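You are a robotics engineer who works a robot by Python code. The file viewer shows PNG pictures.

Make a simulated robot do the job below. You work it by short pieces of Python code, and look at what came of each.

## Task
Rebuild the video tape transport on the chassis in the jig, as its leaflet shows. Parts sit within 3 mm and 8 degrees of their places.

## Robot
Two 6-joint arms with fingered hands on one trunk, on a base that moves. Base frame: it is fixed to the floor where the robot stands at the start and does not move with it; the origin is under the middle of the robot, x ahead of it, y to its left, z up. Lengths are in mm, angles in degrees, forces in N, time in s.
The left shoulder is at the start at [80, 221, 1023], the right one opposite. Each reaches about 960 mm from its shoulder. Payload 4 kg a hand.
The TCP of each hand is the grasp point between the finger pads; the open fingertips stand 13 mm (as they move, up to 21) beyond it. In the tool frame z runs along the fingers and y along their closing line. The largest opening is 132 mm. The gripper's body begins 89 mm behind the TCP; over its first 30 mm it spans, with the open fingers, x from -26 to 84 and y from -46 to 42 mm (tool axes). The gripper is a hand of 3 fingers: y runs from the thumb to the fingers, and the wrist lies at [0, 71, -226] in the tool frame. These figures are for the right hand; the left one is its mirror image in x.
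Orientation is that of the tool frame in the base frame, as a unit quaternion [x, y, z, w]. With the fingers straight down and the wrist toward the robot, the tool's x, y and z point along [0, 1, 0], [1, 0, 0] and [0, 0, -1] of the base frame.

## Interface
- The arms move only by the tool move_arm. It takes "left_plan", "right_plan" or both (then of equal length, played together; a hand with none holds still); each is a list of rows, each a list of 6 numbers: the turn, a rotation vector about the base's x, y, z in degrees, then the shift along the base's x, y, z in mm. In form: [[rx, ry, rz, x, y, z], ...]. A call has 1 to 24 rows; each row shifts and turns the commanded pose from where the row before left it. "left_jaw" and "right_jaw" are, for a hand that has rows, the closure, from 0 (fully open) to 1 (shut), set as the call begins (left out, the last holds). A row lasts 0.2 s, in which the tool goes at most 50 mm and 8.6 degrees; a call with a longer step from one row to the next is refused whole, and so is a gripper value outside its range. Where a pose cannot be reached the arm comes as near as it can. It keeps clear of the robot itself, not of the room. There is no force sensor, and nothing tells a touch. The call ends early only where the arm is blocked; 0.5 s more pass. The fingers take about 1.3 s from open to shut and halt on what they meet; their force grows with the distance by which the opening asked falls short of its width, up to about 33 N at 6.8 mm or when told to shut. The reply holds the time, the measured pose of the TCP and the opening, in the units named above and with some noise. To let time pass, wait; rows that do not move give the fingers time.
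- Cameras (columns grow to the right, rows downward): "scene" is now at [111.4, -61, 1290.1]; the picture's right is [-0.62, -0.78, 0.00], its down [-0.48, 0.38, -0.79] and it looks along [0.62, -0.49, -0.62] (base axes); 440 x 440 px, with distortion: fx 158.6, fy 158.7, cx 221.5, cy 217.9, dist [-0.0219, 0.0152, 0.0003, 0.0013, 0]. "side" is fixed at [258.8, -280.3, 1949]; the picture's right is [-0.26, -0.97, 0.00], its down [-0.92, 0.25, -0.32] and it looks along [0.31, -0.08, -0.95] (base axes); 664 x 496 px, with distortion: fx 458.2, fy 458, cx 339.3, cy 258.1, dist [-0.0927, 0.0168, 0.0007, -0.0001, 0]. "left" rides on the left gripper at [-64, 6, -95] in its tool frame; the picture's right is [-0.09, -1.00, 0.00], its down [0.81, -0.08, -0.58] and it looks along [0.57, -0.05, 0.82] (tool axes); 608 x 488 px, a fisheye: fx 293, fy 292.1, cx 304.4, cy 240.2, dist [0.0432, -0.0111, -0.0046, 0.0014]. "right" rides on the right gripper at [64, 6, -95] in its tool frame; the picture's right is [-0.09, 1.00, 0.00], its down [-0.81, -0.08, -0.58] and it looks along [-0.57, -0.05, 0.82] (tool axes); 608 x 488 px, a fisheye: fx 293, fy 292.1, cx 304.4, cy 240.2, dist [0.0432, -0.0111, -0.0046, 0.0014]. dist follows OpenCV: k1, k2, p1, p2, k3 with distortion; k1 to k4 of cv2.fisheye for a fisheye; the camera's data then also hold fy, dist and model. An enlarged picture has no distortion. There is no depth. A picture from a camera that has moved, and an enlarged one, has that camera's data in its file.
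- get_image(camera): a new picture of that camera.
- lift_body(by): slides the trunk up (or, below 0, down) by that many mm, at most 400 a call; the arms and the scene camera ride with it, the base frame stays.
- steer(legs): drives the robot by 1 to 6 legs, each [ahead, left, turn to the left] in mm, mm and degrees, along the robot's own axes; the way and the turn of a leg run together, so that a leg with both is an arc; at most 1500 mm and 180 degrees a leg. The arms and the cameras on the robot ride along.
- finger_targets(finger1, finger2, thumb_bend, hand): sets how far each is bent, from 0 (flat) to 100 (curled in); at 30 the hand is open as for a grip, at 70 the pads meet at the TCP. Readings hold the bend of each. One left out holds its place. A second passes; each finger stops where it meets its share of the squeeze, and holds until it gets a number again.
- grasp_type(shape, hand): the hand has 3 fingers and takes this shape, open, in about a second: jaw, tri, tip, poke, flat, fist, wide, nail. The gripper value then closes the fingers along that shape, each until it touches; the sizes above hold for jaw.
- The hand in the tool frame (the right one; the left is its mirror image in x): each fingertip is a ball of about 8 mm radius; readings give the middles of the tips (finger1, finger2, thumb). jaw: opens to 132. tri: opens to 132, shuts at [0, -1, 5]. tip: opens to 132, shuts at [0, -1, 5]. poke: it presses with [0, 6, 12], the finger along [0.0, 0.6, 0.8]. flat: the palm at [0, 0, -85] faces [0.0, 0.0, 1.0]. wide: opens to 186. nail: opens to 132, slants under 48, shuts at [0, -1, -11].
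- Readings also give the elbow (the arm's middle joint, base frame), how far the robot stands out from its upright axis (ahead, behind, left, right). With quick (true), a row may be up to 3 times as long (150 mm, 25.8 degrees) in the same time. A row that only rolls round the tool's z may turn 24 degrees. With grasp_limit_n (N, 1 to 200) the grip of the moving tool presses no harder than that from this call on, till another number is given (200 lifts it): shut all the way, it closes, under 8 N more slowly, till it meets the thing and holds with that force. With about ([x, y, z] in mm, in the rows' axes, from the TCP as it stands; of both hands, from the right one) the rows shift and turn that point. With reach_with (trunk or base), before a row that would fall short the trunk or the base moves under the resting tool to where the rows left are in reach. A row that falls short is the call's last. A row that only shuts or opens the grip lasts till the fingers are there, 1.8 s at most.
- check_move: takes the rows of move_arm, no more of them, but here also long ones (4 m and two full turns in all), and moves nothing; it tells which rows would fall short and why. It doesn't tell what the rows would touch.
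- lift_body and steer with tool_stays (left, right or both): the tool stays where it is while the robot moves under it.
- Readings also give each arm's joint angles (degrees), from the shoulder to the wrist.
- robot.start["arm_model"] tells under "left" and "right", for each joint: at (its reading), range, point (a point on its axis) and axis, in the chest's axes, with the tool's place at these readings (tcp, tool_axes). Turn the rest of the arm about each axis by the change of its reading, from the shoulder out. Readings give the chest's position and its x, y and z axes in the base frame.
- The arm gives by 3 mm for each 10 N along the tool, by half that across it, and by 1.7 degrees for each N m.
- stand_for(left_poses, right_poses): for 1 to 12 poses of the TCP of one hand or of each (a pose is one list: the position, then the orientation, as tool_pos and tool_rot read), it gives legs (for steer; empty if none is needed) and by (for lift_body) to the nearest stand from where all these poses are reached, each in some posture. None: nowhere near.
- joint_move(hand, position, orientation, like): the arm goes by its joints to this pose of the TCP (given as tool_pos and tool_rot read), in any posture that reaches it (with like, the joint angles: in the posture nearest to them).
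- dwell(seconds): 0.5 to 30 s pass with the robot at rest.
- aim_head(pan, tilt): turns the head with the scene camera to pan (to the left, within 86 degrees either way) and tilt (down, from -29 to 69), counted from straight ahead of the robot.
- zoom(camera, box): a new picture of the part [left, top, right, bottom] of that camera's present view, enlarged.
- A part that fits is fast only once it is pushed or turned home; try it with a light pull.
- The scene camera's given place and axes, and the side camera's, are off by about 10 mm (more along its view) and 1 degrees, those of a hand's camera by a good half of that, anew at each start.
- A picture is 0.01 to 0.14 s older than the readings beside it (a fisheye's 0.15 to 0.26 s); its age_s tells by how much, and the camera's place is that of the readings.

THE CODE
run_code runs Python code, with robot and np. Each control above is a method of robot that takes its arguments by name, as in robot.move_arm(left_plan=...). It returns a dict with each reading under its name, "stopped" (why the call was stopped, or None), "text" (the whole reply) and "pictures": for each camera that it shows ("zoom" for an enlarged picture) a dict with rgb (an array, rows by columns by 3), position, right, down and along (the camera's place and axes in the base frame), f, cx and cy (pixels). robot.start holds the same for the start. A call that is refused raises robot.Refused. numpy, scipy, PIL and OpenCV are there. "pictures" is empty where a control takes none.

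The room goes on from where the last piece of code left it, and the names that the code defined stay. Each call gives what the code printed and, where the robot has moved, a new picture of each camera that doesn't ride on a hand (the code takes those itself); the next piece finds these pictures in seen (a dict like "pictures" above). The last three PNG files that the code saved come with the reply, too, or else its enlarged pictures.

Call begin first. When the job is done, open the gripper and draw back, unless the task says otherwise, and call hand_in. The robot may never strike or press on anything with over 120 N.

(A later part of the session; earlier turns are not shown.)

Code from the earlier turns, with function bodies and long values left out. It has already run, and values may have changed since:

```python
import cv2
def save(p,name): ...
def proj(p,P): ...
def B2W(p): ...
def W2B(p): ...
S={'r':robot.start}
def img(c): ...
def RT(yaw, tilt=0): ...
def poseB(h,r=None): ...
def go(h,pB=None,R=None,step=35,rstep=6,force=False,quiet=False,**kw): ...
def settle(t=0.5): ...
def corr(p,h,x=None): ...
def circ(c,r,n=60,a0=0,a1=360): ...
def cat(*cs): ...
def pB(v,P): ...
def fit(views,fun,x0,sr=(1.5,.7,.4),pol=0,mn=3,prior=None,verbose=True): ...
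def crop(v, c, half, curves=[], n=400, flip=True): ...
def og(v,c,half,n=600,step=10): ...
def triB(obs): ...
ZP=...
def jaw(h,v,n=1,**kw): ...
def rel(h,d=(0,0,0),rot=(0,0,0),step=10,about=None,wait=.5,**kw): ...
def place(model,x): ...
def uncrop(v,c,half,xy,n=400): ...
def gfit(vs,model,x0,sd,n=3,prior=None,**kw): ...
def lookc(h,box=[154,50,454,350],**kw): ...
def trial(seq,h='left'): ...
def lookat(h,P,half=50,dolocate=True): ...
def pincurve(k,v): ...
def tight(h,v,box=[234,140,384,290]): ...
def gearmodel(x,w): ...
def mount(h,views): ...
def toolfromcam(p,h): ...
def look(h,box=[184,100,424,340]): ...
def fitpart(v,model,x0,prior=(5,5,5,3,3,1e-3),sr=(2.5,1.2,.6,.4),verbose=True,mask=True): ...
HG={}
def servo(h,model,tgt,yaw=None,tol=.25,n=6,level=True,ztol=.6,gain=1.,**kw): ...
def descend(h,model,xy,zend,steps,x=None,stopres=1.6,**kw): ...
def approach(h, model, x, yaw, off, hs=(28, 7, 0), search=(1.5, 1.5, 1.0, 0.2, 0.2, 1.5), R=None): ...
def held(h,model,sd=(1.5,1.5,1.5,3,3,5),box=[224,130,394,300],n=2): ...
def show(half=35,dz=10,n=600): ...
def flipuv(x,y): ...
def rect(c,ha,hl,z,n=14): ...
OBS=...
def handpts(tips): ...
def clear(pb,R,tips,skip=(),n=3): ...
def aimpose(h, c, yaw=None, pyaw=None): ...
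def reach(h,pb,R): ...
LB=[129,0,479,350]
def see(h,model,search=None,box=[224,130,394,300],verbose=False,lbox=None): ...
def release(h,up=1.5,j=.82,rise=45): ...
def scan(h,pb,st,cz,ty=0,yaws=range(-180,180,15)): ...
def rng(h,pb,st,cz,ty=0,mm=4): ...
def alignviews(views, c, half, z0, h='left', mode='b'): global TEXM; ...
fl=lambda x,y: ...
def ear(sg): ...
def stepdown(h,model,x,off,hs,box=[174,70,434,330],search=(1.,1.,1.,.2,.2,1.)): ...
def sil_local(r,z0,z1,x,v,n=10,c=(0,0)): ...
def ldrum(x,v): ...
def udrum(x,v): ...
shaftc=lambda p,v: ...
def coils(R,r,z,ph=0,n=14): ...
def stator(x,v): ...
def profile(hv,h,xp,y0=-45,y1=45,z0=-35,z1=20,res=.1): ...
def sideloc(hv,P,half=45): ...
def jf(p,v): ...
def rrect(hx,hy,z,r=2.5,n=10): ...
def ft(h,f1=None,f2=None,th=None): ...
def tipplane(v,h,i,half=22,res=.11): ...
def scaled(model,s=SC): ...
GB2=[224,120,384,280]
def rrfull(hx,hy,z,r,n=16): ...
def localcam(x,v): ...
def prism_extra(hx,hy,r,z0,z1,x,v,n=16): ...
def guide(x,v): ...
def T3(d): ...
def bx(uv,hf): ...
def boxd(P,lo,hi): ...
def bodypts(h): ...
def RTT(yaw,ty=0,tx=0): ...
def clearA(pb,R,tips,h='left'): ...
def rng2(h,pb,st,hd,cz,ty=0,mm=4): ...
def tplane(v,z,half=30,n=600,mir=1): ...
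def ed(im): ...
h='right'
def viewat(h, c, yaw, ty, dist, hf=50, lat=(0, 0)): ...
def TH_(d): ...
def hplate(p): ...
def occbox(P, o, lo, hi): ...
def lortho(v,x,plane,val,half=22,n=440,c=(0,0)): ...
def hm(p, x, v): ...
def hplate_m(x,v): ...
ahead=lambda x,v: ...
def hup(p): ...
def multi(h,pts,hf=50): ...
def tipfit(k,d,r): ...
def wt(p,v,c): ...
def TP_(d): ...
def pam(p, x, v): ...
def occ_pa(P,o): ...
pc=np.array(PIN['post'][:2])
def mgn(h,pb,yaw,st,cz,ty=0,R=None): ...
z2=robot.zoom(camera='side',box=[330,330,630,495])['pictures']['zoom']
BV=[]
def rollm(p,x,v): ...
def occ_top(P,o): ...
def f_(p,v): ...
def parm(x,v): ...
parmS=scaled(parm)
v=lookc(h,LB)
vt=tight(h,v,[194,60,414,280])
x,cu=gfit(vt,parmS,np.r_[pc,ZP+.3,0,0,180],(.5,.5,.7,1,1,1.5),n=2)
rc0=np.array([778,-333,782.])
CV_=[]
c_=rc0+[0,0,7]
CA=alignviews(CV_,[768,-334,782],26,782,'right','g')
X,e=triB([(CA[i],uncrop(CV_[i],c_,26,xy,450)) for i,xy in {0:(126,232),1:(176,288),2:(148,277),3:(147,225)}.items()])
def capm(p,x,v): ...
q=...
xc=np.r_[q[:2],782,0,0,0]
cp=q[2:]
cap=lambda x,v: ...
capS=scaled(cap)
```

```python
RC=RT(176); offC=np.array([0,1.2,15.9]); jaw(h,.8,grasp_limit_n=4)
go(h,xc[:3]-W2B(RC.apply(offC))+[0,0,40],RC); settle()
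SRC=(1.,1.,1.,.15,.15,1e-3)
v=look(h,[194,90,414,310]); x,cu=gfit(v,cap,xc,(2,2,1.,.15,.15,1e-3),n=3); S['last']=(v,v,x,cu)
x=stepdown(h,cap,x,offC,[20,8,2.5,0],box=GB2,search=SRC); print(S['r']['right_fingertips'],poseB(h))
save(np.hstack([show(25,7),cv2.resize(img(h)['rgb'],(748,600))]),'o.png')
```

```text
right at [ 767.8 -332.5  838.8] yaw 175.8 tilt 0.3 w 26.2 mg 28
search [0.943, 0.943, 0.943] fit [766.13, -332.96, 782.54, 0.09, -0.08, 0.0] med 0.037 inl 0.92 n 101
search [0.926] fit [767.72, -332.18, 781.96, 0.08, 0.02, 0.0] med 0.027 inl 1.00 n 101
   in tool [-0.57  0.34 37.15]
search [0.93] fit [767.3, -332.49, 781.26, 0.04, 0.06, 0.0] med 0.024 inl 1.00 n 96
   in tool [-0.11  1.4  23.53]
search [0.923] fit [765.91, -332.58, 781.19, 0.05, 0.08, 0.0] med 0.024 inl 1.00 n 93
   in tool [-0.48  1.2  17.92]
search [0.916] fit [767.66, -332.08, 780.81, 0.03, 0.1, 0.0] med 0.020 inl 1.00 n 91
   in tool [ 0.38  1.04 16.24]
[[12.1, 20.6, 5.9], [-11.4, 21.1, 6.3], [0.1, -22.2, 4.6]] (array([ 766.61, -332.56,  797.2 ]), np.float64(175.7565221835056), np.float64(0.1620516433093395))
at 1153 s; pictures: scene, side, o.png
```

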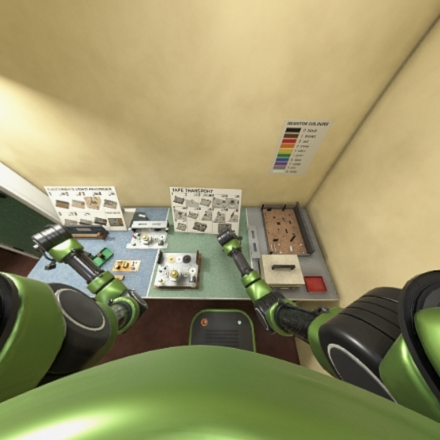

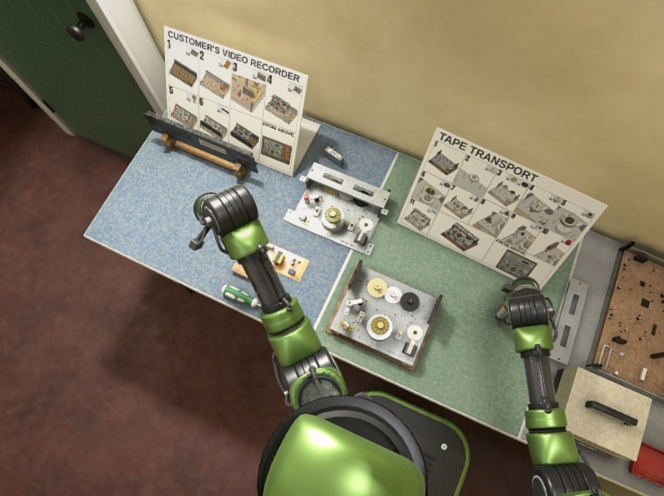

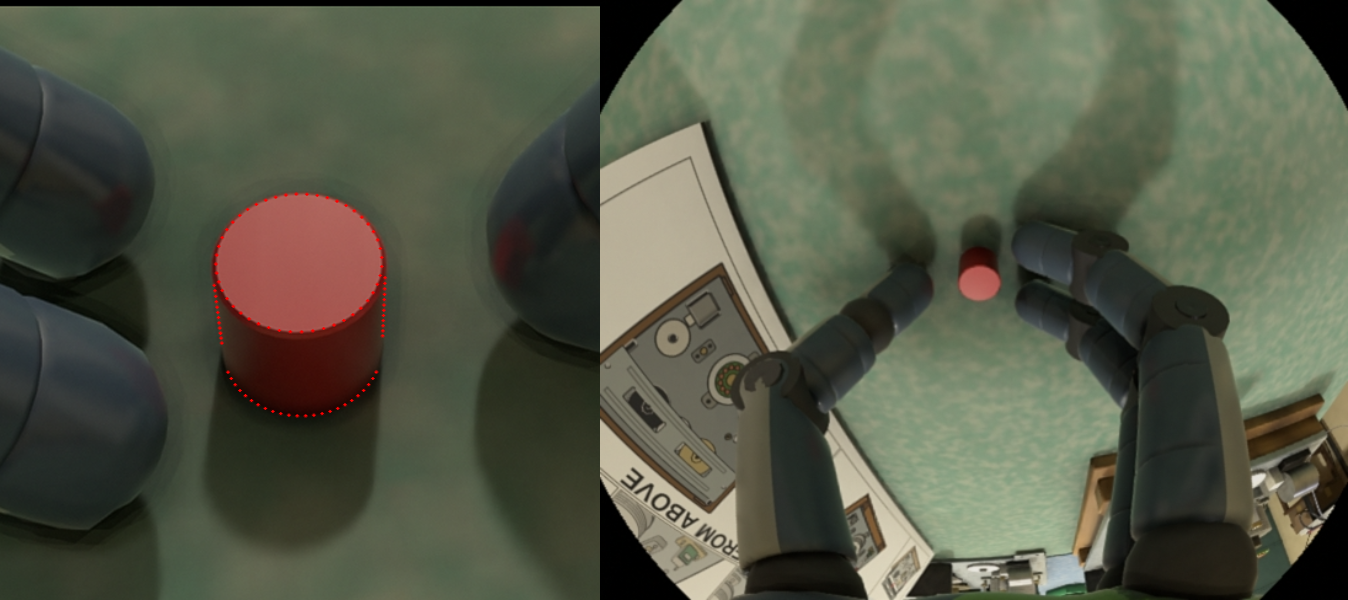

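```python
SH=(1,1,1,3,3,1e-3)
jaw(h,1.,grasp_limit_n=4); settle(.5); x=held(h,cap,SH,GB2); i0=show(25,7)
rel(h,[0,0,4],step=2); x=held(h,cap,(1,1,2,4,4,1e-3),GB2); settle(2); x=held(h,cap,SH,GB2)
save(np.hstack([i0,show(25,7)]),'o.png')
```

```text
search [0.755, 0.755] fit [767.37, -331.67, 781.47, 1.12, -2.87, -0.0] med 0.013 inl 1.00 n 43
   in tool [-0.16  1.35 15.59] w 2.5 [[11.9, 8.3, 6.9], [-12.8, 8.9, 5.3], [-0.1, -10.8, 3.4]]
search [0.741, 0.741] fit [766.52, -331.55, 785.81, 0.9, -2.63, 0.09] med 0.020 inl 1.00 n 42
   in tool [-0.01  1.39 15.43] w 2.5 [[11.9, 8.3, 6.9], [-12.8, 8.9, 5.3], [-0.1, -10.8, 3.4]]
search [0.74, 0.74] fit [766.52, -331.53, 785.79, 0.93, -2.66, 0.1] med 0.015 inl 1.00 n 42
   in tool [-0.03  1.38 15.45] w 2.5 [[11.9, 8.3, 6.9], [-12.8, 8.9, 5.3], [-0.1, -10.8, 3.4]]
at 1158 s; pictures: scene, side, o.png
```

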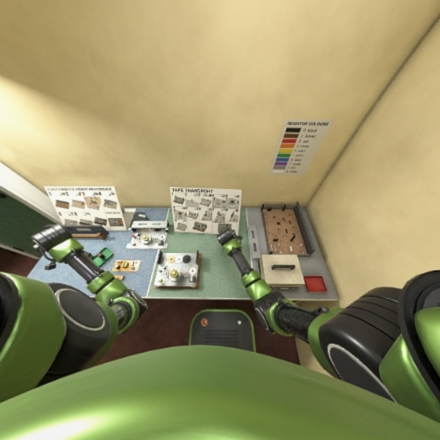

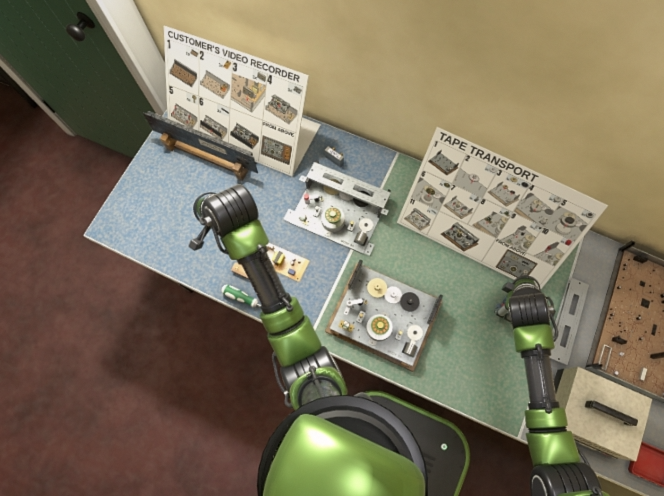

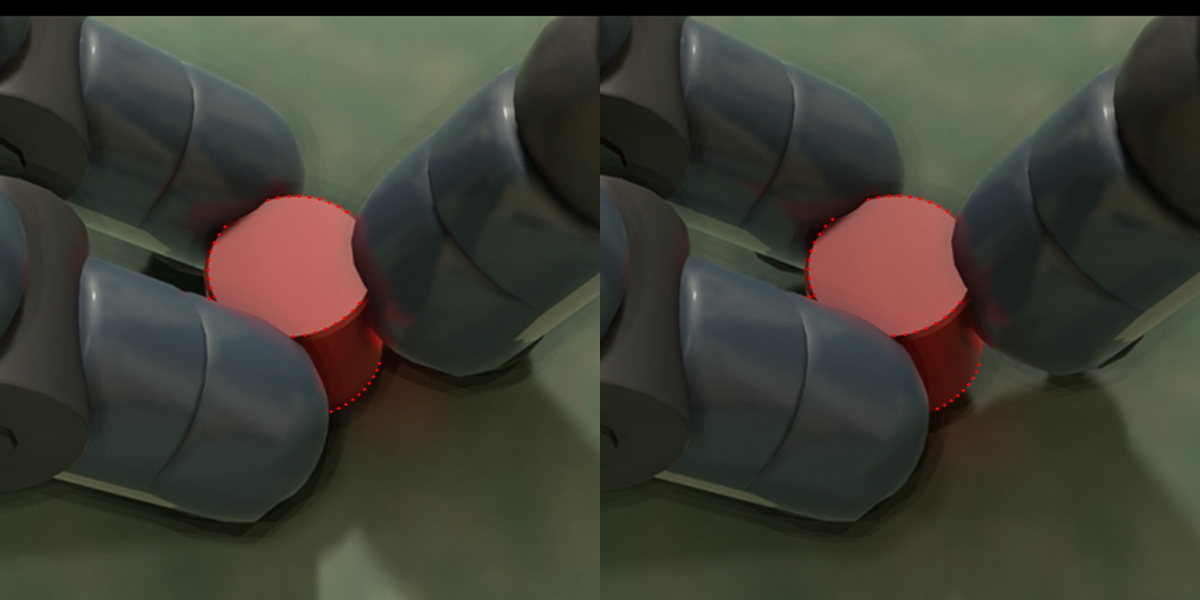

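```python
rel(h,[0,0,20],step=5); x=held(h,cap,SH,GB2)
assert abs(HG[h][0][2]-15.5)<1.2
rel(h,[0,0,95],step=14,wait=0)
pb,R=aimpose(h,np.r_[pc,900],yaw=178); print(pb,reach(h,pb,R))
go(h,pb,R,step=18,rstep=3); rel(h,[0,0,-25],step=10)
S['inl']=0; x=see(h,capS,search=(.7,.7,.7,1.5,1.5,1e-3),box=GB2,verbose=True)
v=S['last'][0]; save(np.hstack([show(30,0),crop(v,np.r_[pc,ZP+30],70,[pincurve(k,v) for k in('capstan','post','tail')],n=600)]),'o.png')
```

```text
search [0.747, 0.747] fit [767.5, -330.65, 806.79, 1.05, -2.8, 0.13] med 0.015 inl 1.00 n 43
   in tool [-0.08  1.37 15.49] w 2.5 [[11.9, 8.3, 6.9], [-12.8, 8.9, 5.3], [-0.1, -10.8, 3.4]]
[603.13  33.45 915.4 ] (35, array([ -67.,   38.,    0.,   54.,  -36.,  -80., -108.]))
right at [601.2  32.6 917.3] yaw 178.1 tilt 2.9 w 2.6 mg 25
loc [0.01, -0.04, 0.05, -0.38, -0.21, -1.24] slots 8 med 0.039
search [0.734, 0.733] fit [599.15, 32.95, 874.48, -0.47, -0.62, 2.34] med 0.014 inl 1.00 n 40
part [599.15, 32.95, 874.48, -0.47, -0.62, 2.34] slip [-0.32, 0.14, 0.37] 0.6 deg inl 0.97 slots 8 w 2.6
at 1169 s; pictures: scene, side, o.png
```

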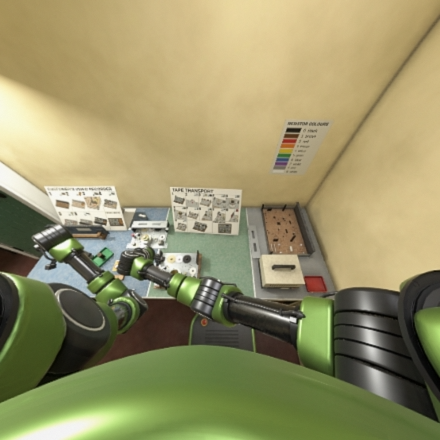

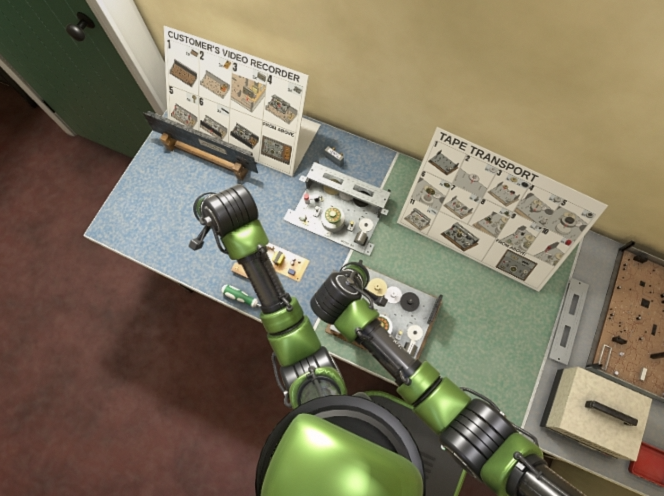

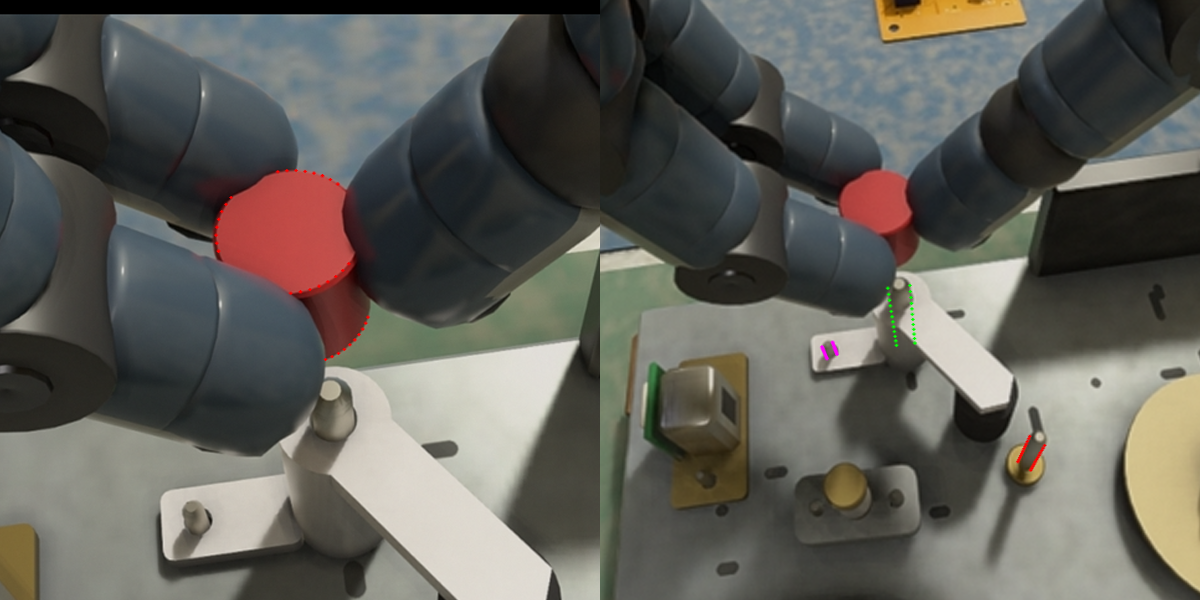

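```python
pb,R=aimpose(h,np.r_[pc,843],yaw=178); print(reach(h,pb,R))
x=servo(h,capS,[pc[0],pc[1],852.3+9],gain=.6,tol=.6,ztol=1,n=3,box=GB2,level=False)
x=servo(h,capS,[pc[0],pc[1],852.3+2.6],gain=.5,tol=.3,n=6,box=GB2,level=False)
i0=show(25,3)
if np.hypot(*(x[:2]-pc))<.55:
    x=descend(h,capS,pc,843.3,[1.8,1.5,1.5,2,2,1.5,1,.8],x=x,box=GB2,stopres=1.4)
save(np.hstack([i0,show(25,3)]),'o.png')
```

```text
(39, array([ -67.,   40.,    0.,   41.,  -37.,  -71., -102.]))
part [599.15, 32.96, 874.47, -0.46, -0.63, 2.34] slip [-0.01, -0.0, 0.01] 0.0 deg inl 0.97 slots 8 w 2.6
part [600.69, 33.32, 861.02, -0.45, -0.7, 2.35] slip [-0.02, 0.0, 0.02] 0.0 deg inl 0.94 slots 8 w 2.6
part [600.7, 33.33, 861.01, -0.4, -0.76, 2.35] slip [-0.01, -0.01, 0.01] 0.1 deg inl 0.94 slots 8 w 2.6
part [601.68, 33.45, 854.21, -0.41, -0.64, 2.37] slip [-0.0, 0.01, 0.01] 0.1 deg inl 0.97 slots 8 w 2.6
part [600.54, 33.67, 855.08, -0.37, -0.8, 2.38] slip [-0.02, -0.01, 0.02] 0.1 deg inl 0.94 slots 8 w 2.6
part [600.62, 32.83, 855.1, -0.45, -0.7, 2.35] slip [0.01, 0.01, -0.01] 0.1 deg inl 0.91 slots 8 w 2.6
part [601.37, 33.01, 854.99, -0.34, -0.68, 2.37] slip [0.01, 0.0, -0.01] 0.0 deg inl 0.94 slots 8 w 2.6
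part [601.39, 33.23, 854.93, -0.28, -0.73, 2.36] slip [-0.03, -0.01, 0.02] 0.1 deg inl 0.94 slots 8 w 2.6
part [601.4, 33.25, 854.93, -0.27, -0.74, 2.36] slip [-0.01, -0.0, 0.01] 0.0 deg inl 0.94 slots 8 w 2.6
part [600.9, 33.45, 853.15, -0.38, -0.62, 2.39] slip [0.02, 0.0, -0.02] 0.0 deg inl 0.97 slots 8 w 2.6
   lag 0.01  off [-0.11  0.1 ]
part [600.8, 33.74, 852.11, -0.37, -0.82, 2.36] slip [-0.02, -0.01, 0.02] 0.1 deg inl 0.97 slots 8 w 2.6
   lag 0.47  off [-0.21  0.39]
part [600.75, 33.88, 849.93, -0.63, -0.7, 2.37] slip [0.12, 0.02, -0.1] 0.3 deg inl 0.97 slots 8 w 2.6
   lag -0.21  off [-0.26  0.53]
part [601.43, 33.31, 847.89, -1.51, 1.83, 2.35] slip [-0.02, 0.08, 0.01] 2.6 deg inl 0.92 slots 8 w 2.7
   lag -0.24  off [ 0.42 -0.04]
part [601.26, 33.52, 846.31, -0.56, 1.56, 2.35] slip [0.01, 0.04, 0.03] 1.0 deg inl 0.92 slots 8 w 2.5
   lag 0.18  off [0.25 0.17]
part [601.21, 33.15, 845.43, 0.51, 1.81, 2.36] slip [-0.23, 0.05, -0.09] 1.1 deg inl 0.92 slots 8 w 2.5
   lag 0.80  off [ 0.2 -0.2]
part [601.31, 33.28, 843.62, -0.3, 1.2, 2.39] slip [0.17, -0.15, 0.08] 0.9 deg inl 0.89 slots 8 w 2.5
   lag -0.01  off [ 0.3  -0.07]
part [601.34, 33.35, 843.47, -0.27, 1.04, 2.4] slip [-0.07, -0.05, 0.1] 0.2 deg inl 0.89 slots 8 w 2.5
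   lag 0.17  off [ 0.33 -0.  ]
at 1186 s; pictures: scene, side, o.png
```

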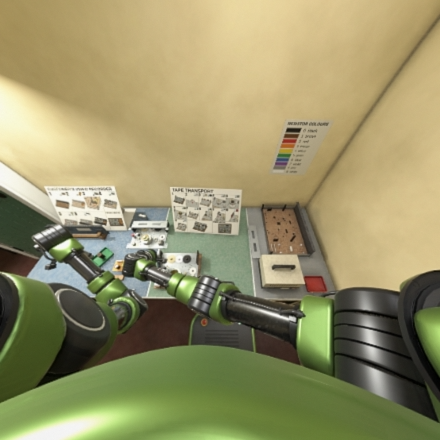

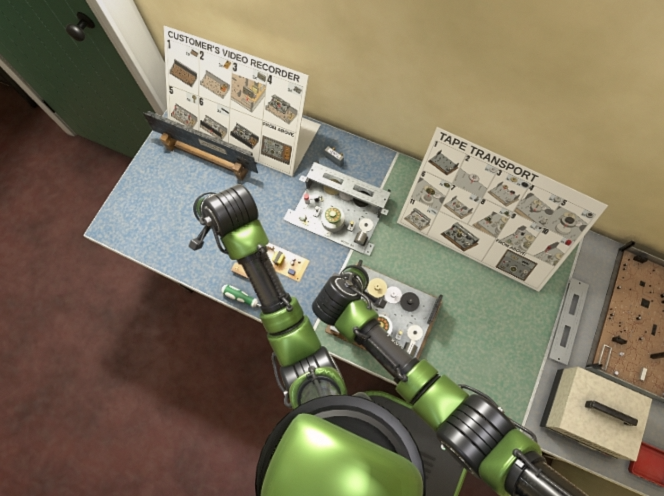

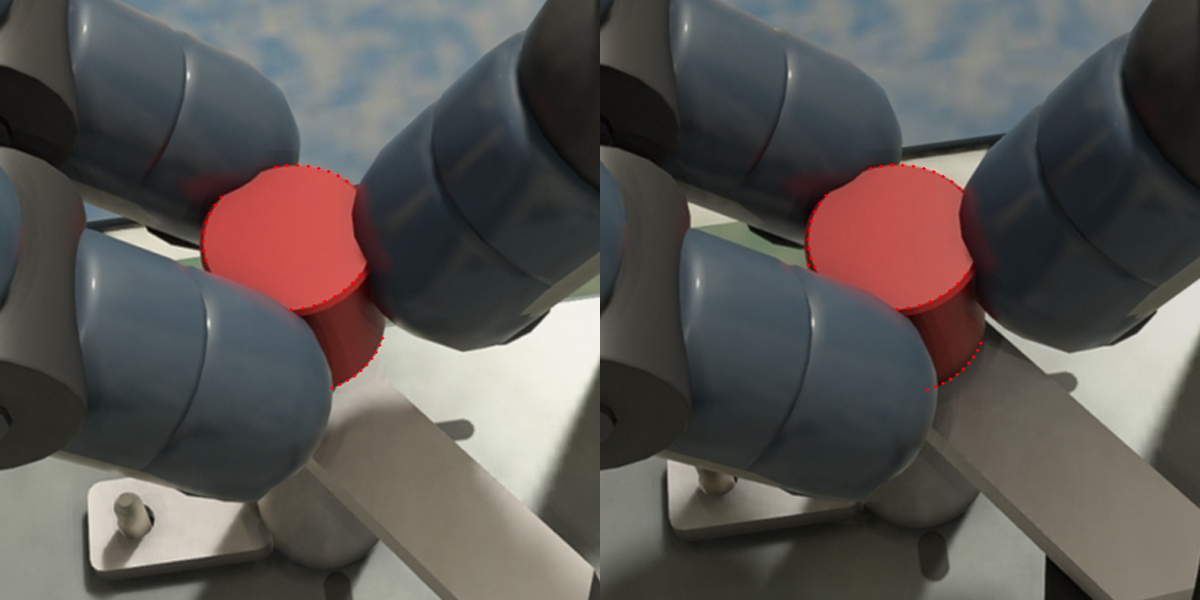

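```python
rel(h,[0,0,-1.2],step=1); x=see(h,capS,box=GB2)
rel(h,[0,0,2.],step=1); x=see(h,capS,box=GB2)
rel(h,[0,0,1.5],step=1); x=see(h,capS,box=GB2); i0=show(25,3)
save(i0,'o.png')
```

```text
part [600.98, 33.21, 842.95, 0.0, -0.03, 2.41] slip [-0.04, -0.18, -0.54] 1.1 deg inl 1.00 slots 8 w 2.5
part [600.92, 33.21, 843.56, -1.61, 0.67, 2.4] slip [0.2, 0.11, 0.54] 1.8 deg inl 0.92 slots 8 w 2.3
part [601.03, 33.61, 845.44, -1.63, 0.85, 2.39] slip [0.08, 0.04, -0.1] 0.2 deg inl 1.00 slots 8 w 2.3
at 1190 s; pictures: scene, side, o.png
```

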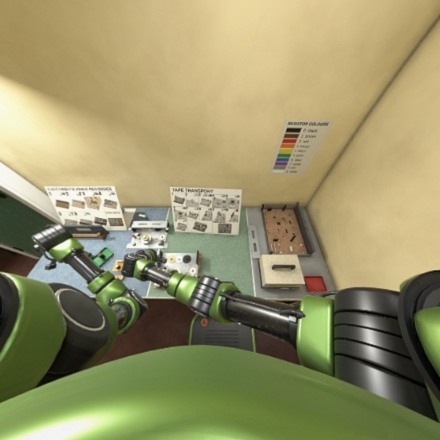

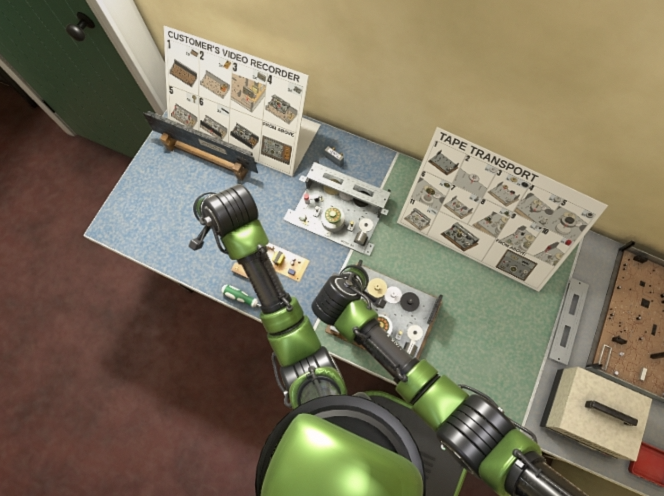

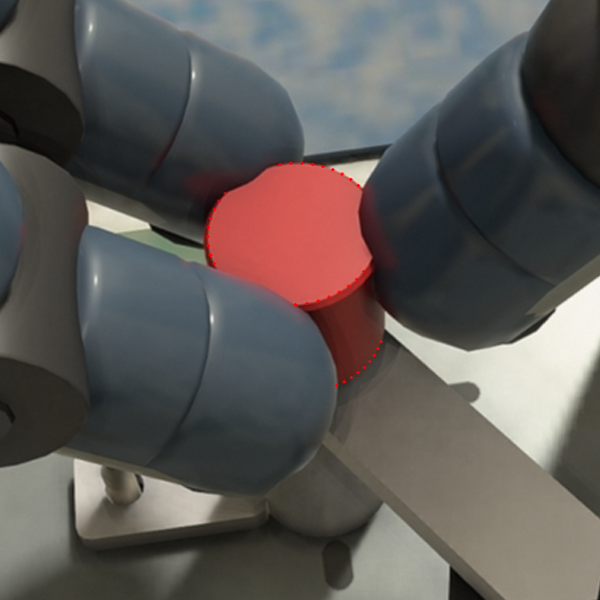

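```python
rel(h,[0,0,-1.6],step=1); x=see(h,capS,box=GB2)
jaw(h,.83); rel(h,[0,0,20],step=5,wait=0); rel(h,[0,0,35],step=10)
v=lookc(h,LB); vt=tight(h,v,[214,80,394,260]); x,cu=gfit(vt,capS,np.r_[pc,843.5,0,0,0],(.5,.5,.7,1,1,1e-3),n=2); XCP=x.copy()
OBS['cap']=('c',pc.copy(),7,857)
save(crop(vt,np.r_[pc+[0,-10],ZP+25],45,[cu],n=700),'o.png')
```

```text
part [600.99, 33.44, 843.65, -1.83, 0.88, 2.37] slip [-0.0, 0.01, 0.04] 0.1 deg inl 0.92 slots 8 w 2.6
loc [0.01, -0.02, 0.05, -0.06, -0.6, -0.69] slots 9 med 0.046
search [0.937, 0.937] fit [601.37, 33.15, 844.54, 0.0, 0.2, 0.0] med 0.039 inl 0.95 n 94
at 1195 s; pictures: scene, side, o.png
```

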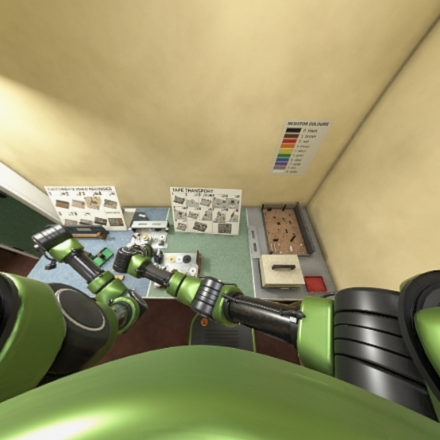

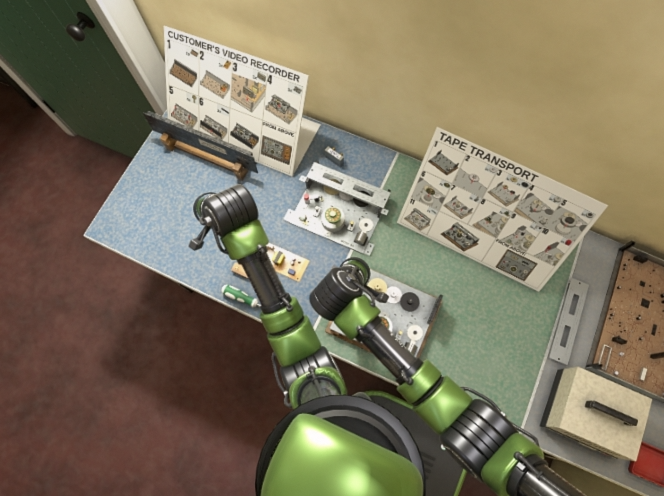

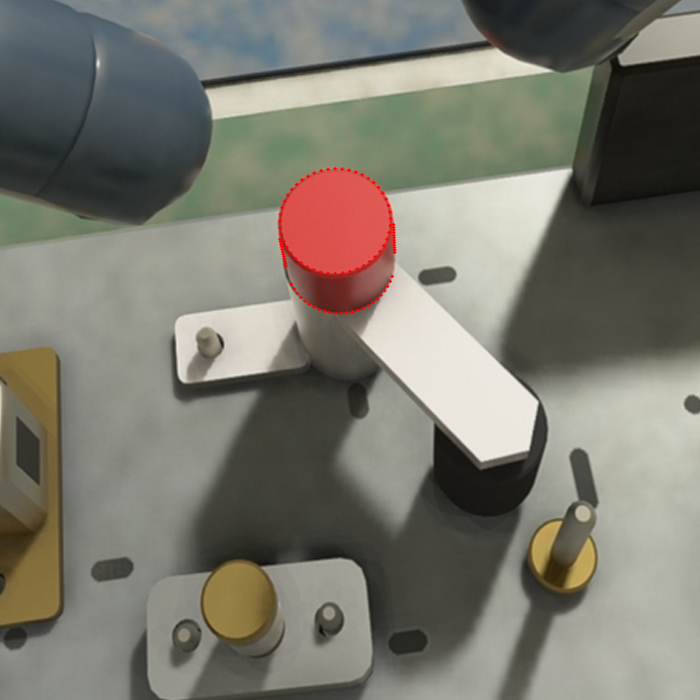

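```python
rel(h,[0,0,40],step=15); jaw(h,.45); go(h,[700,-300,990],165)
def TB(d):
    X,e=triB([(BV[i],np.array(uv,float)) for i,uv in d.items()]); return X.round(1),np.round(e,1)
print('hole near',TB({0:(346,115),1:(362,31),2:(235,23)}))
print('hole far',TB({1:(215,188),2:(241,227)}))
print('leaflet corner',TB({0:(285,251),1:(320,199),2:(330,178)}))
sd=img('side'); scn=img('scene')
save(np.hstack([og(BV[1],[790,-520,784],170,n=680,step=20),og(BV[0],[720,-560,784],170,n=680,step=20)]),'o.png')
z=robot.zoom(camera='side',box=[500,250,664,480])['pictures']['zoom']; save(z,'z.png')
```

```text
right at [ 700.6 -300.2  990.5] yaw 165.3 tilt 0.2 w 73.0 mg 21
hole near (array([ 698.9, -507.4,  796.2]), array([0.6, 0.9, 0.4]))
hole far (array([ 912.1, -502.8,  795.7]), array([0.4, 0.4]))
leaflet corner (array([ 847.7, -408.2,  786.8]), array([0.2, 0.3, 0.4]))
at 1200 s; pictures: scene, side, o.png, z.png
```

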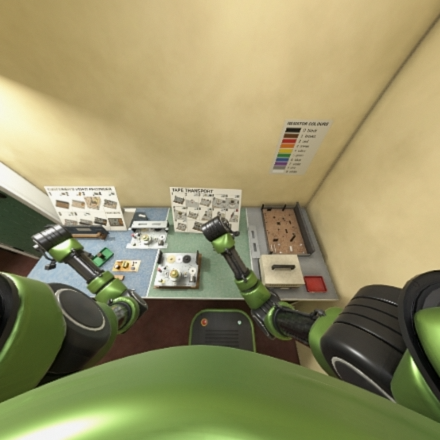

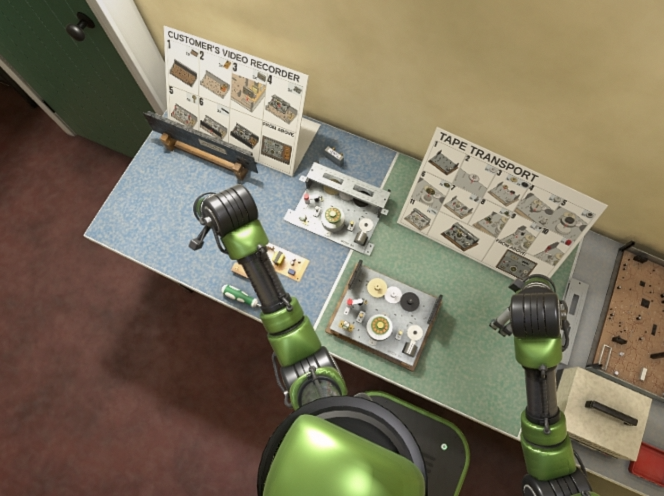

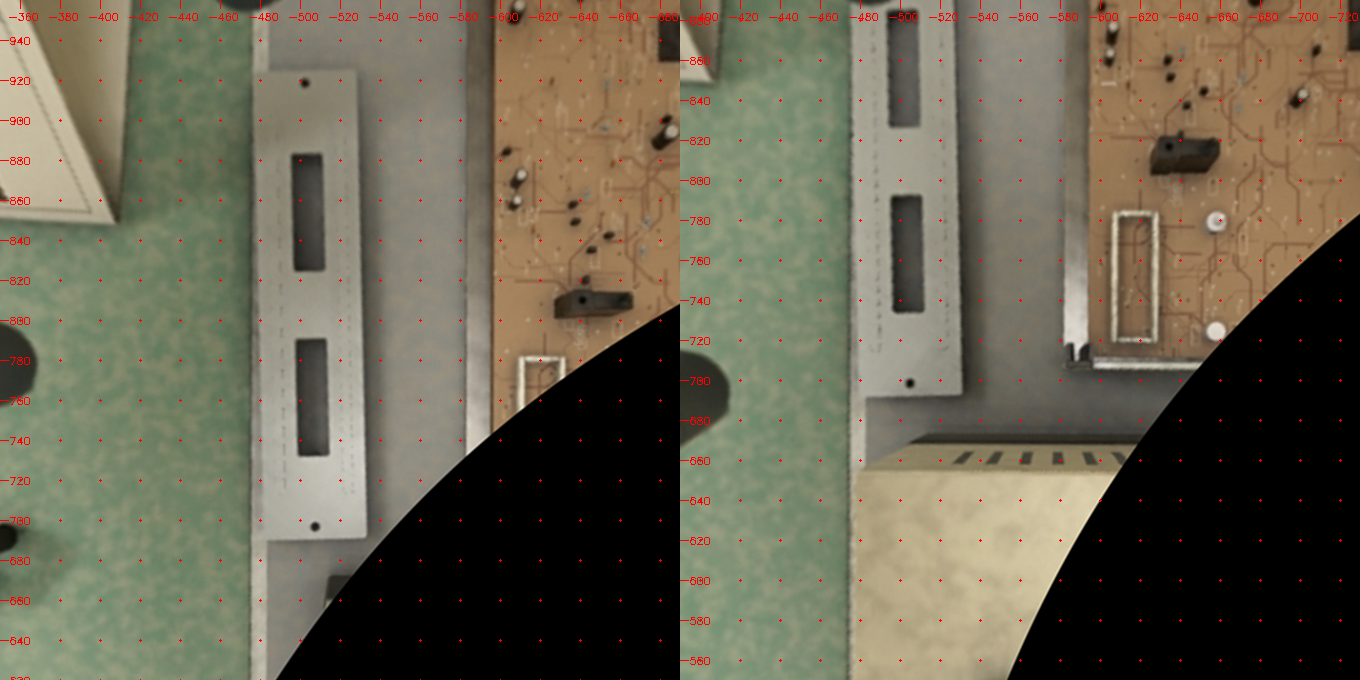

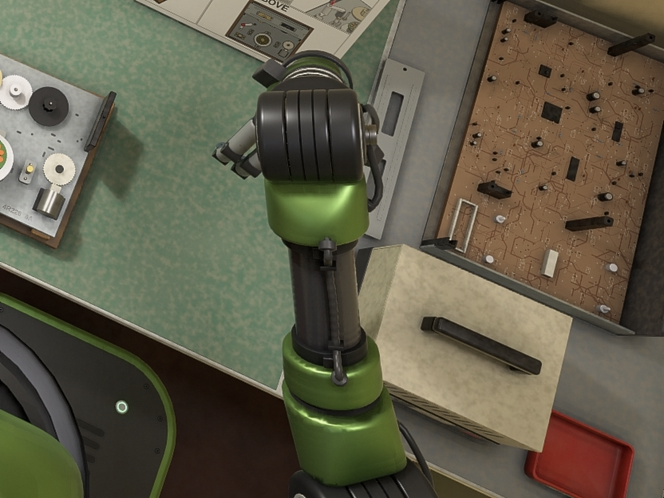

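```python
print('case top corner',triB([(BV[0],np.array([395.,112])),(z,np.array([402.,246]))]))
print('case front corner',triB([(BV[0],np.array([557.,28])),(z2,np.array([497.,272]))]))
bc=np.array([806,-505,790.]); TV=[]
for pb,yaw,ty,hf in (([790,-505,900],110,0,150),([790,-470,880],175,0,150),([800,-440,860],180,18,150)):
    R=RT(yaw,ty); print(reach(h,pb,R))
for yaw in (90,100,110,120,180,190): print(yaw,[(reach(h,[806,-505,zz],RT(yaw)) or [None])[0] for zz in (800,860,920)])
print(rng('right',[806,-505,800],(232,-301),1442),rng('left',[806,-505,800],(232,-301),1442),rng('right',[677,-57,870],(232,-301),1442),rng('right',[677,-57,930],(232,-301),1442))
```

```text
case top corner (array([ 678.56, -515.42,  900.89]), [5.44, 5.44])
case front corner (array([ 543.54, -514.66,  907.55]), [4.52, 4.52])
(21, array([ -10.,   12.,    0.,   91.,  -40.,  -94., -106.]))
(6, array([  -8.,    4.,    0.,   98.,   -9.,  -63., -166.]))
(11, array([ -20.,    9.,    0.,   87.,  -30.,  -63., -161.]))
90 [24, 16, 8]
100 [29, 21, 14]
110 [35, 27, 20]
120 [41, 33, 25]
180 [-6, -6, -6]
190 [5, 3, 2]
[(35, 170), (190, 265)] [(-240, -230), (-215, -200)] [(115, 220), (245, 265)] [(115, 220), (245, 265)]
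at 1200 s; pictures: none, as the robot has not moved
```

```python
OBS['case']=('b',(535,683),(-740,-510),910); OBS['handle']=('b',(580,640),(-720,-555),945); OBS['vcr']=('b',(705,1010),(-860,-580),800)
def wide(h,P,hf):
    p=corr(img(h),h); return look(h,bx(proj(p,B2W(P)),hf))
jaw(h,.2)
go(h,[780,-430,950],150); go(h,[790,-420,880],RT(165,0)); settle(); TV.append(wide(h,bc,170))
go(h,[800,-450,900],RT(120,0)); go(h,[840,-505,900],RT(95,0)); settle(); TV.append(wide(h,bc,170))
go(h,[830,-520,900],RT(160,0)); settle(); TV.append(wide(h,bc,200))
for i,v in enumerate(TV): save(v['rgb'],'t%d.png'%i)
```

```text
right at [ 777.3 -430.2  950.7] yaw 150.0 tilt 0.3 w 105.9 mg 24
right at [ 791.6 -421.4  879.6] yaw 164.8 tilt 0.4 w 105.9 mg 25
right at [ 799.6 -449.   900.2] yaw 120.1 tilt 0.1 w 105.9 mg 24
right at [ 840.6 -503.6  899.4] yaw 94.9 tilt 0.3 w 105.9 mg 16
right at [ 831.  -519.8  898.9] yaw 160.2 tilt 0.3 w 105.9 mg 16
at 1212 s; pictures: scene, side, t0.png, t1.png, t2.png
```

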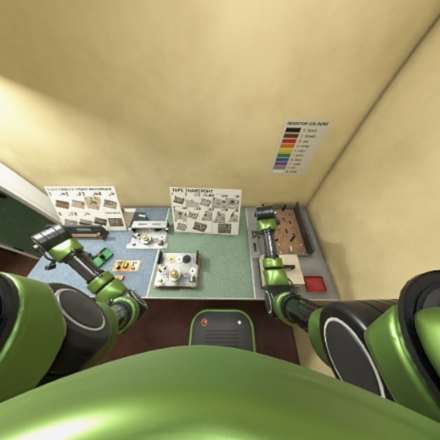

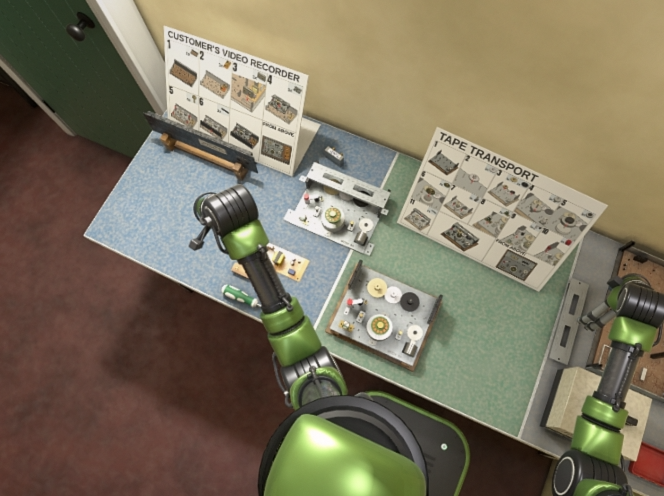

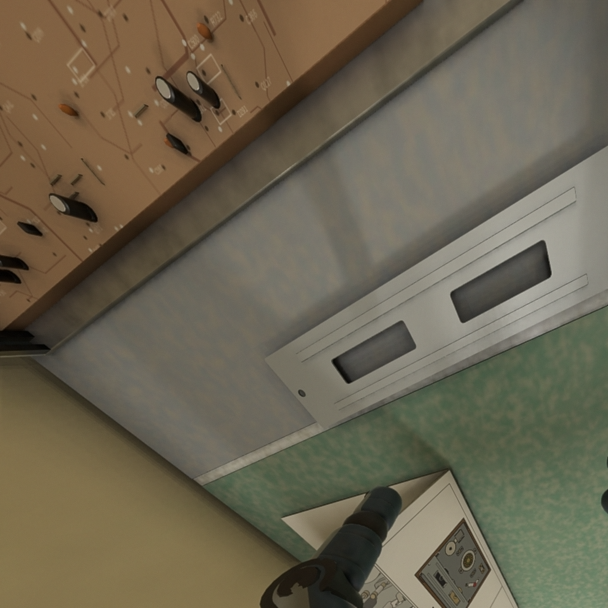

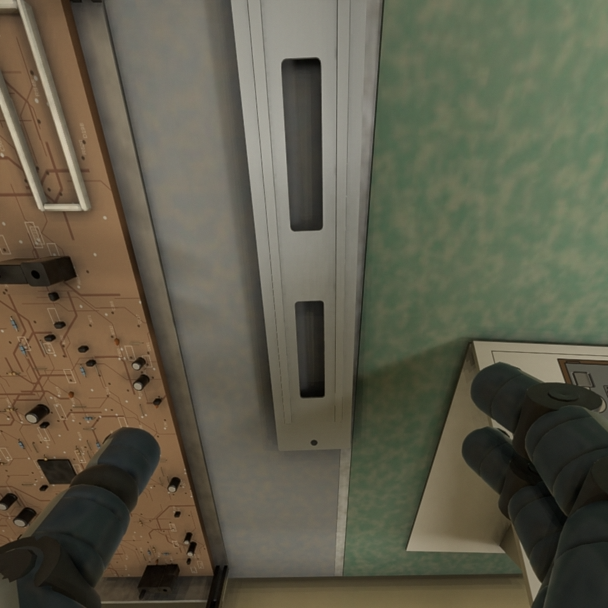

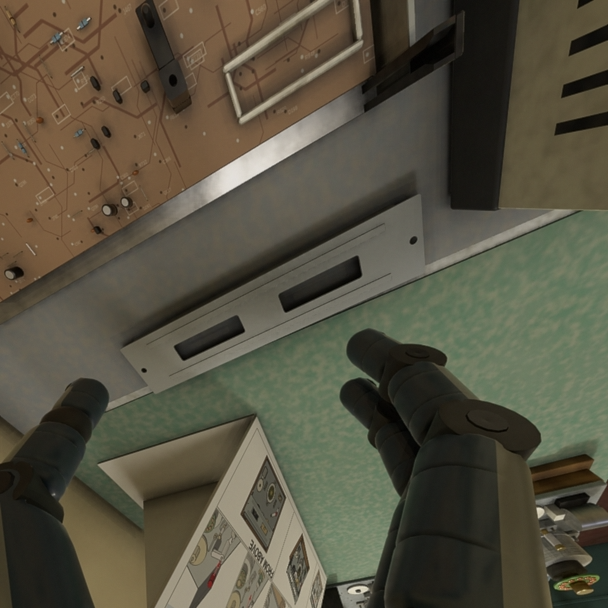

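```python
def gam(im,g=.6): return (255*(im/255.)**g).astype(np.uint8)
a_=wide(h,[700,-520,788],50); b_=wide(h,[800,-525,788],50)
go(h,[830,-560,905],RT(160,-14)); settle(); c1=wide(h,[700,-520,788],45); c2=wide(h,[900,-520,788],45); TV.append(wide(h,bc,200))
save(np.vstack([np.hstack([gam(a_['rgb']),gam(b_['rgb'])]),np.hstack([gam(c1['rgb']),gam(c2['rgb'])])]),'o.png')
s1=wide('left',[880,170,830],70); save(s1['rgb'],'s1.png')
```

```text
right at [ 829.1 -561.1  906.3] yaw 159.9 tilt 13.9 w 105.9 mg 8
at 1214 s; pictures: scene, side, o.png, s1.png
```

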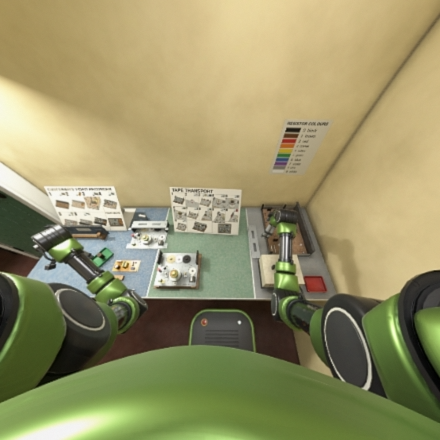

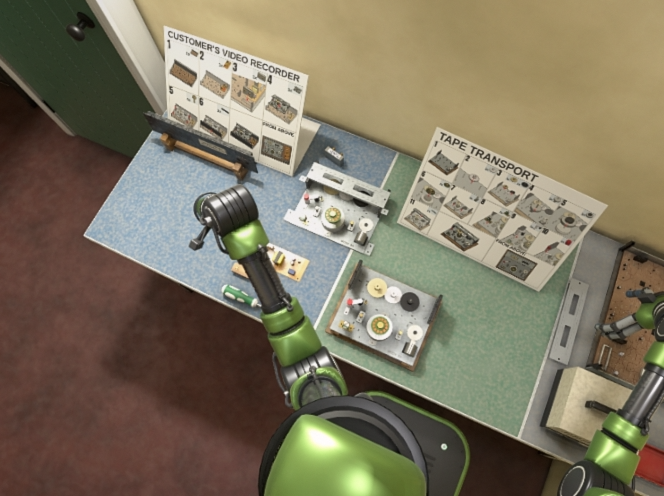

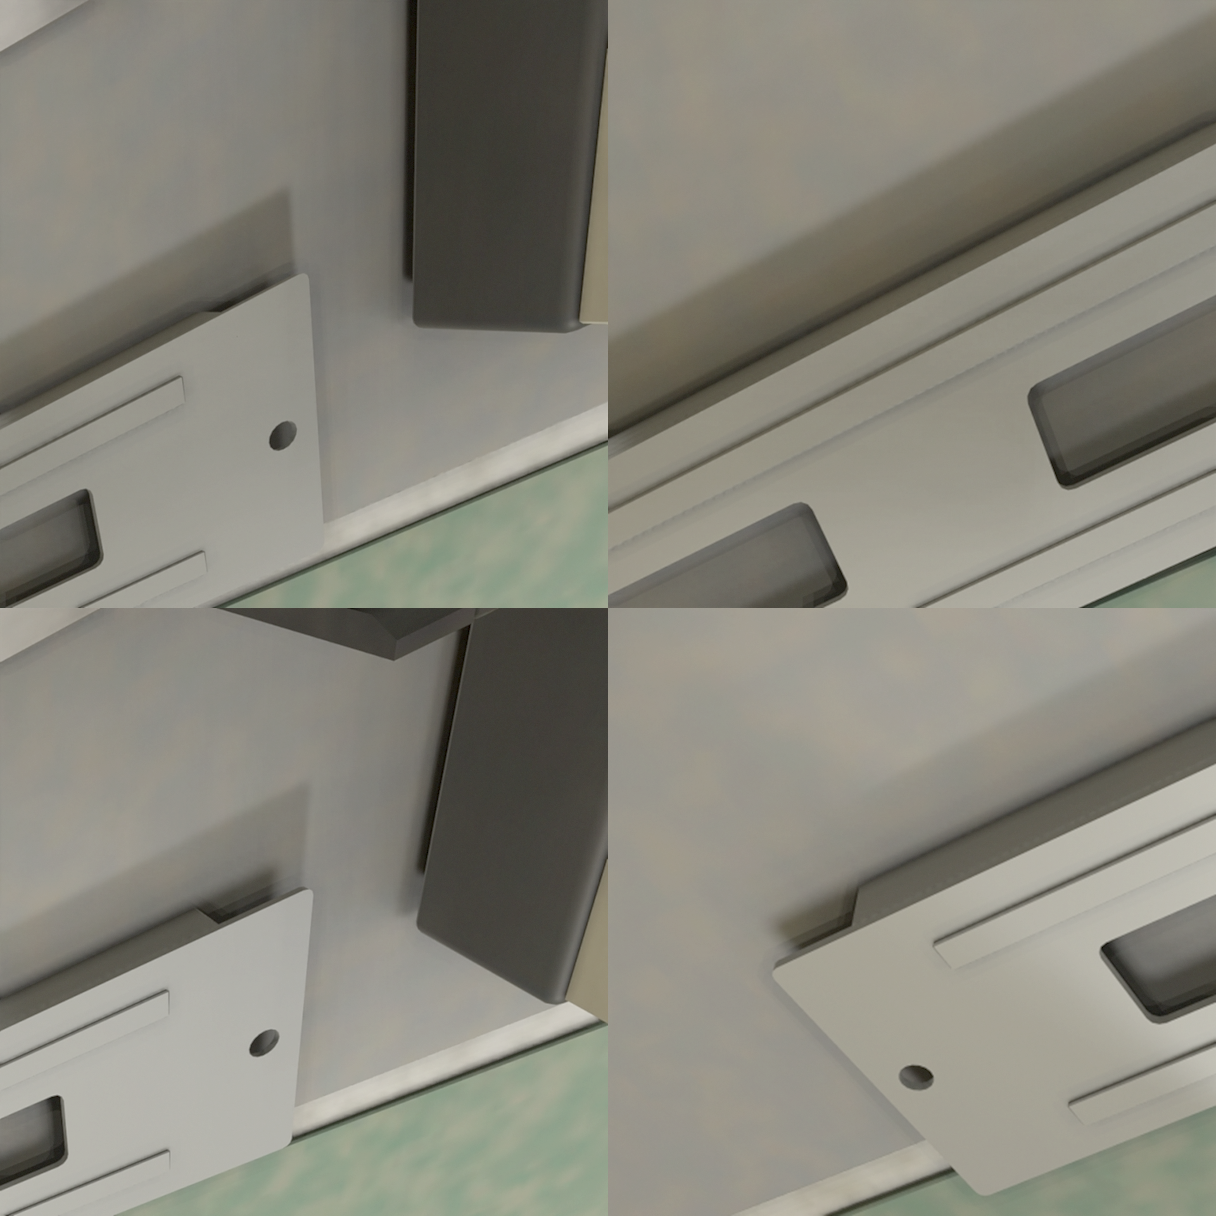

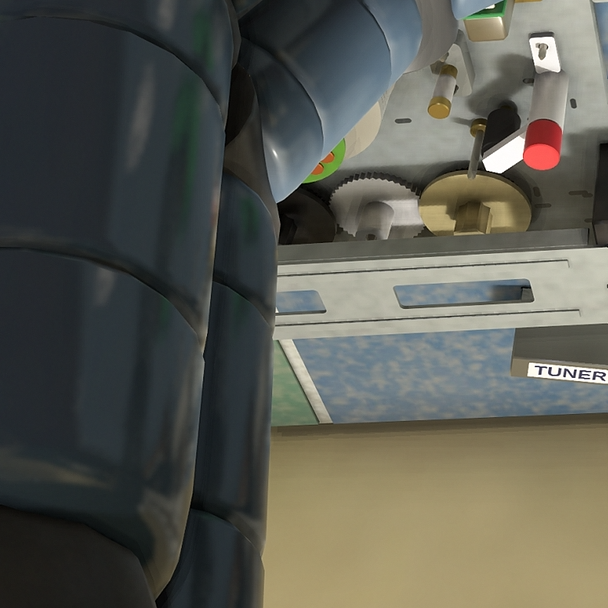

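```python
Xn=triB([(a_,np.array([283.,435])),(c1,np.array([263.,434]))]); print(Xn)
def wortho(v,x,z,hx=125,hy=35,res=.16):
    gx=np.arange(-hx,hx,res); gy=np.arange(hy,-hy,-res); U,Vv=np.meshgrid(gx,gy); P=np.stack([U,Vv,np.full_like(U,z)],-1).reshape(-1,3); P=place((P,P),x)[0]
    uv=pB(v,P).reshape(U.shape+(2,)).astype(np.float32); im=gam(cv2.remap(v['rgb'],uv[...,0],uv[...,1],cv2.INTER_CUBIC),.7).copy()
    for a in range(-120,121,10):
        for b in range(-30,31,10): cv2.circle(im,(int(round((a+hx)/res)),int(round((hy-b)/res))),2,(255,0,0) if a*b else (0,0,255),-1)
    return im
hn,e1=triB([(TV[2],np.array([413.,240])),(a_,np.array([283.,435])),(c1,np.array([263.,434])),(corr(BV[1]['raw'],h),np.array([362.,31]))]); 
hf,e2=triB([(TV[0],np.array([302.,393])),(TV[1],np.array([314.,442])),(TV[2],np.array([143.,370])),(c2,np.array([308.,469]))]); print(hn,e1,hf,e2,np.linalg.norm(hf-hn))
u=hf-hn; xb=np.r_[(hn+hf)/2,0,0,np.degrees(np.arctan2(u[1],u[0]))]; print(xb)
save(np.vstack([wortho(v,xb,0) for v in TV[:3]]),'o.png')
```

```text
(array([ 698.  , -507.3 ,  794.24]), [1.1, 1.1])
[ 698.95 -508.08  796.19] [0.8, 1.04, 1.27, 0.75] [ 912.81 -502.07  793.22] [0.12, 0.72, 1.48, 0.72] 213.97063689442723
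[ 805.88 -505.07  794.71    0.      0.      1.61]
at 1214 s; pictures: o.png
```

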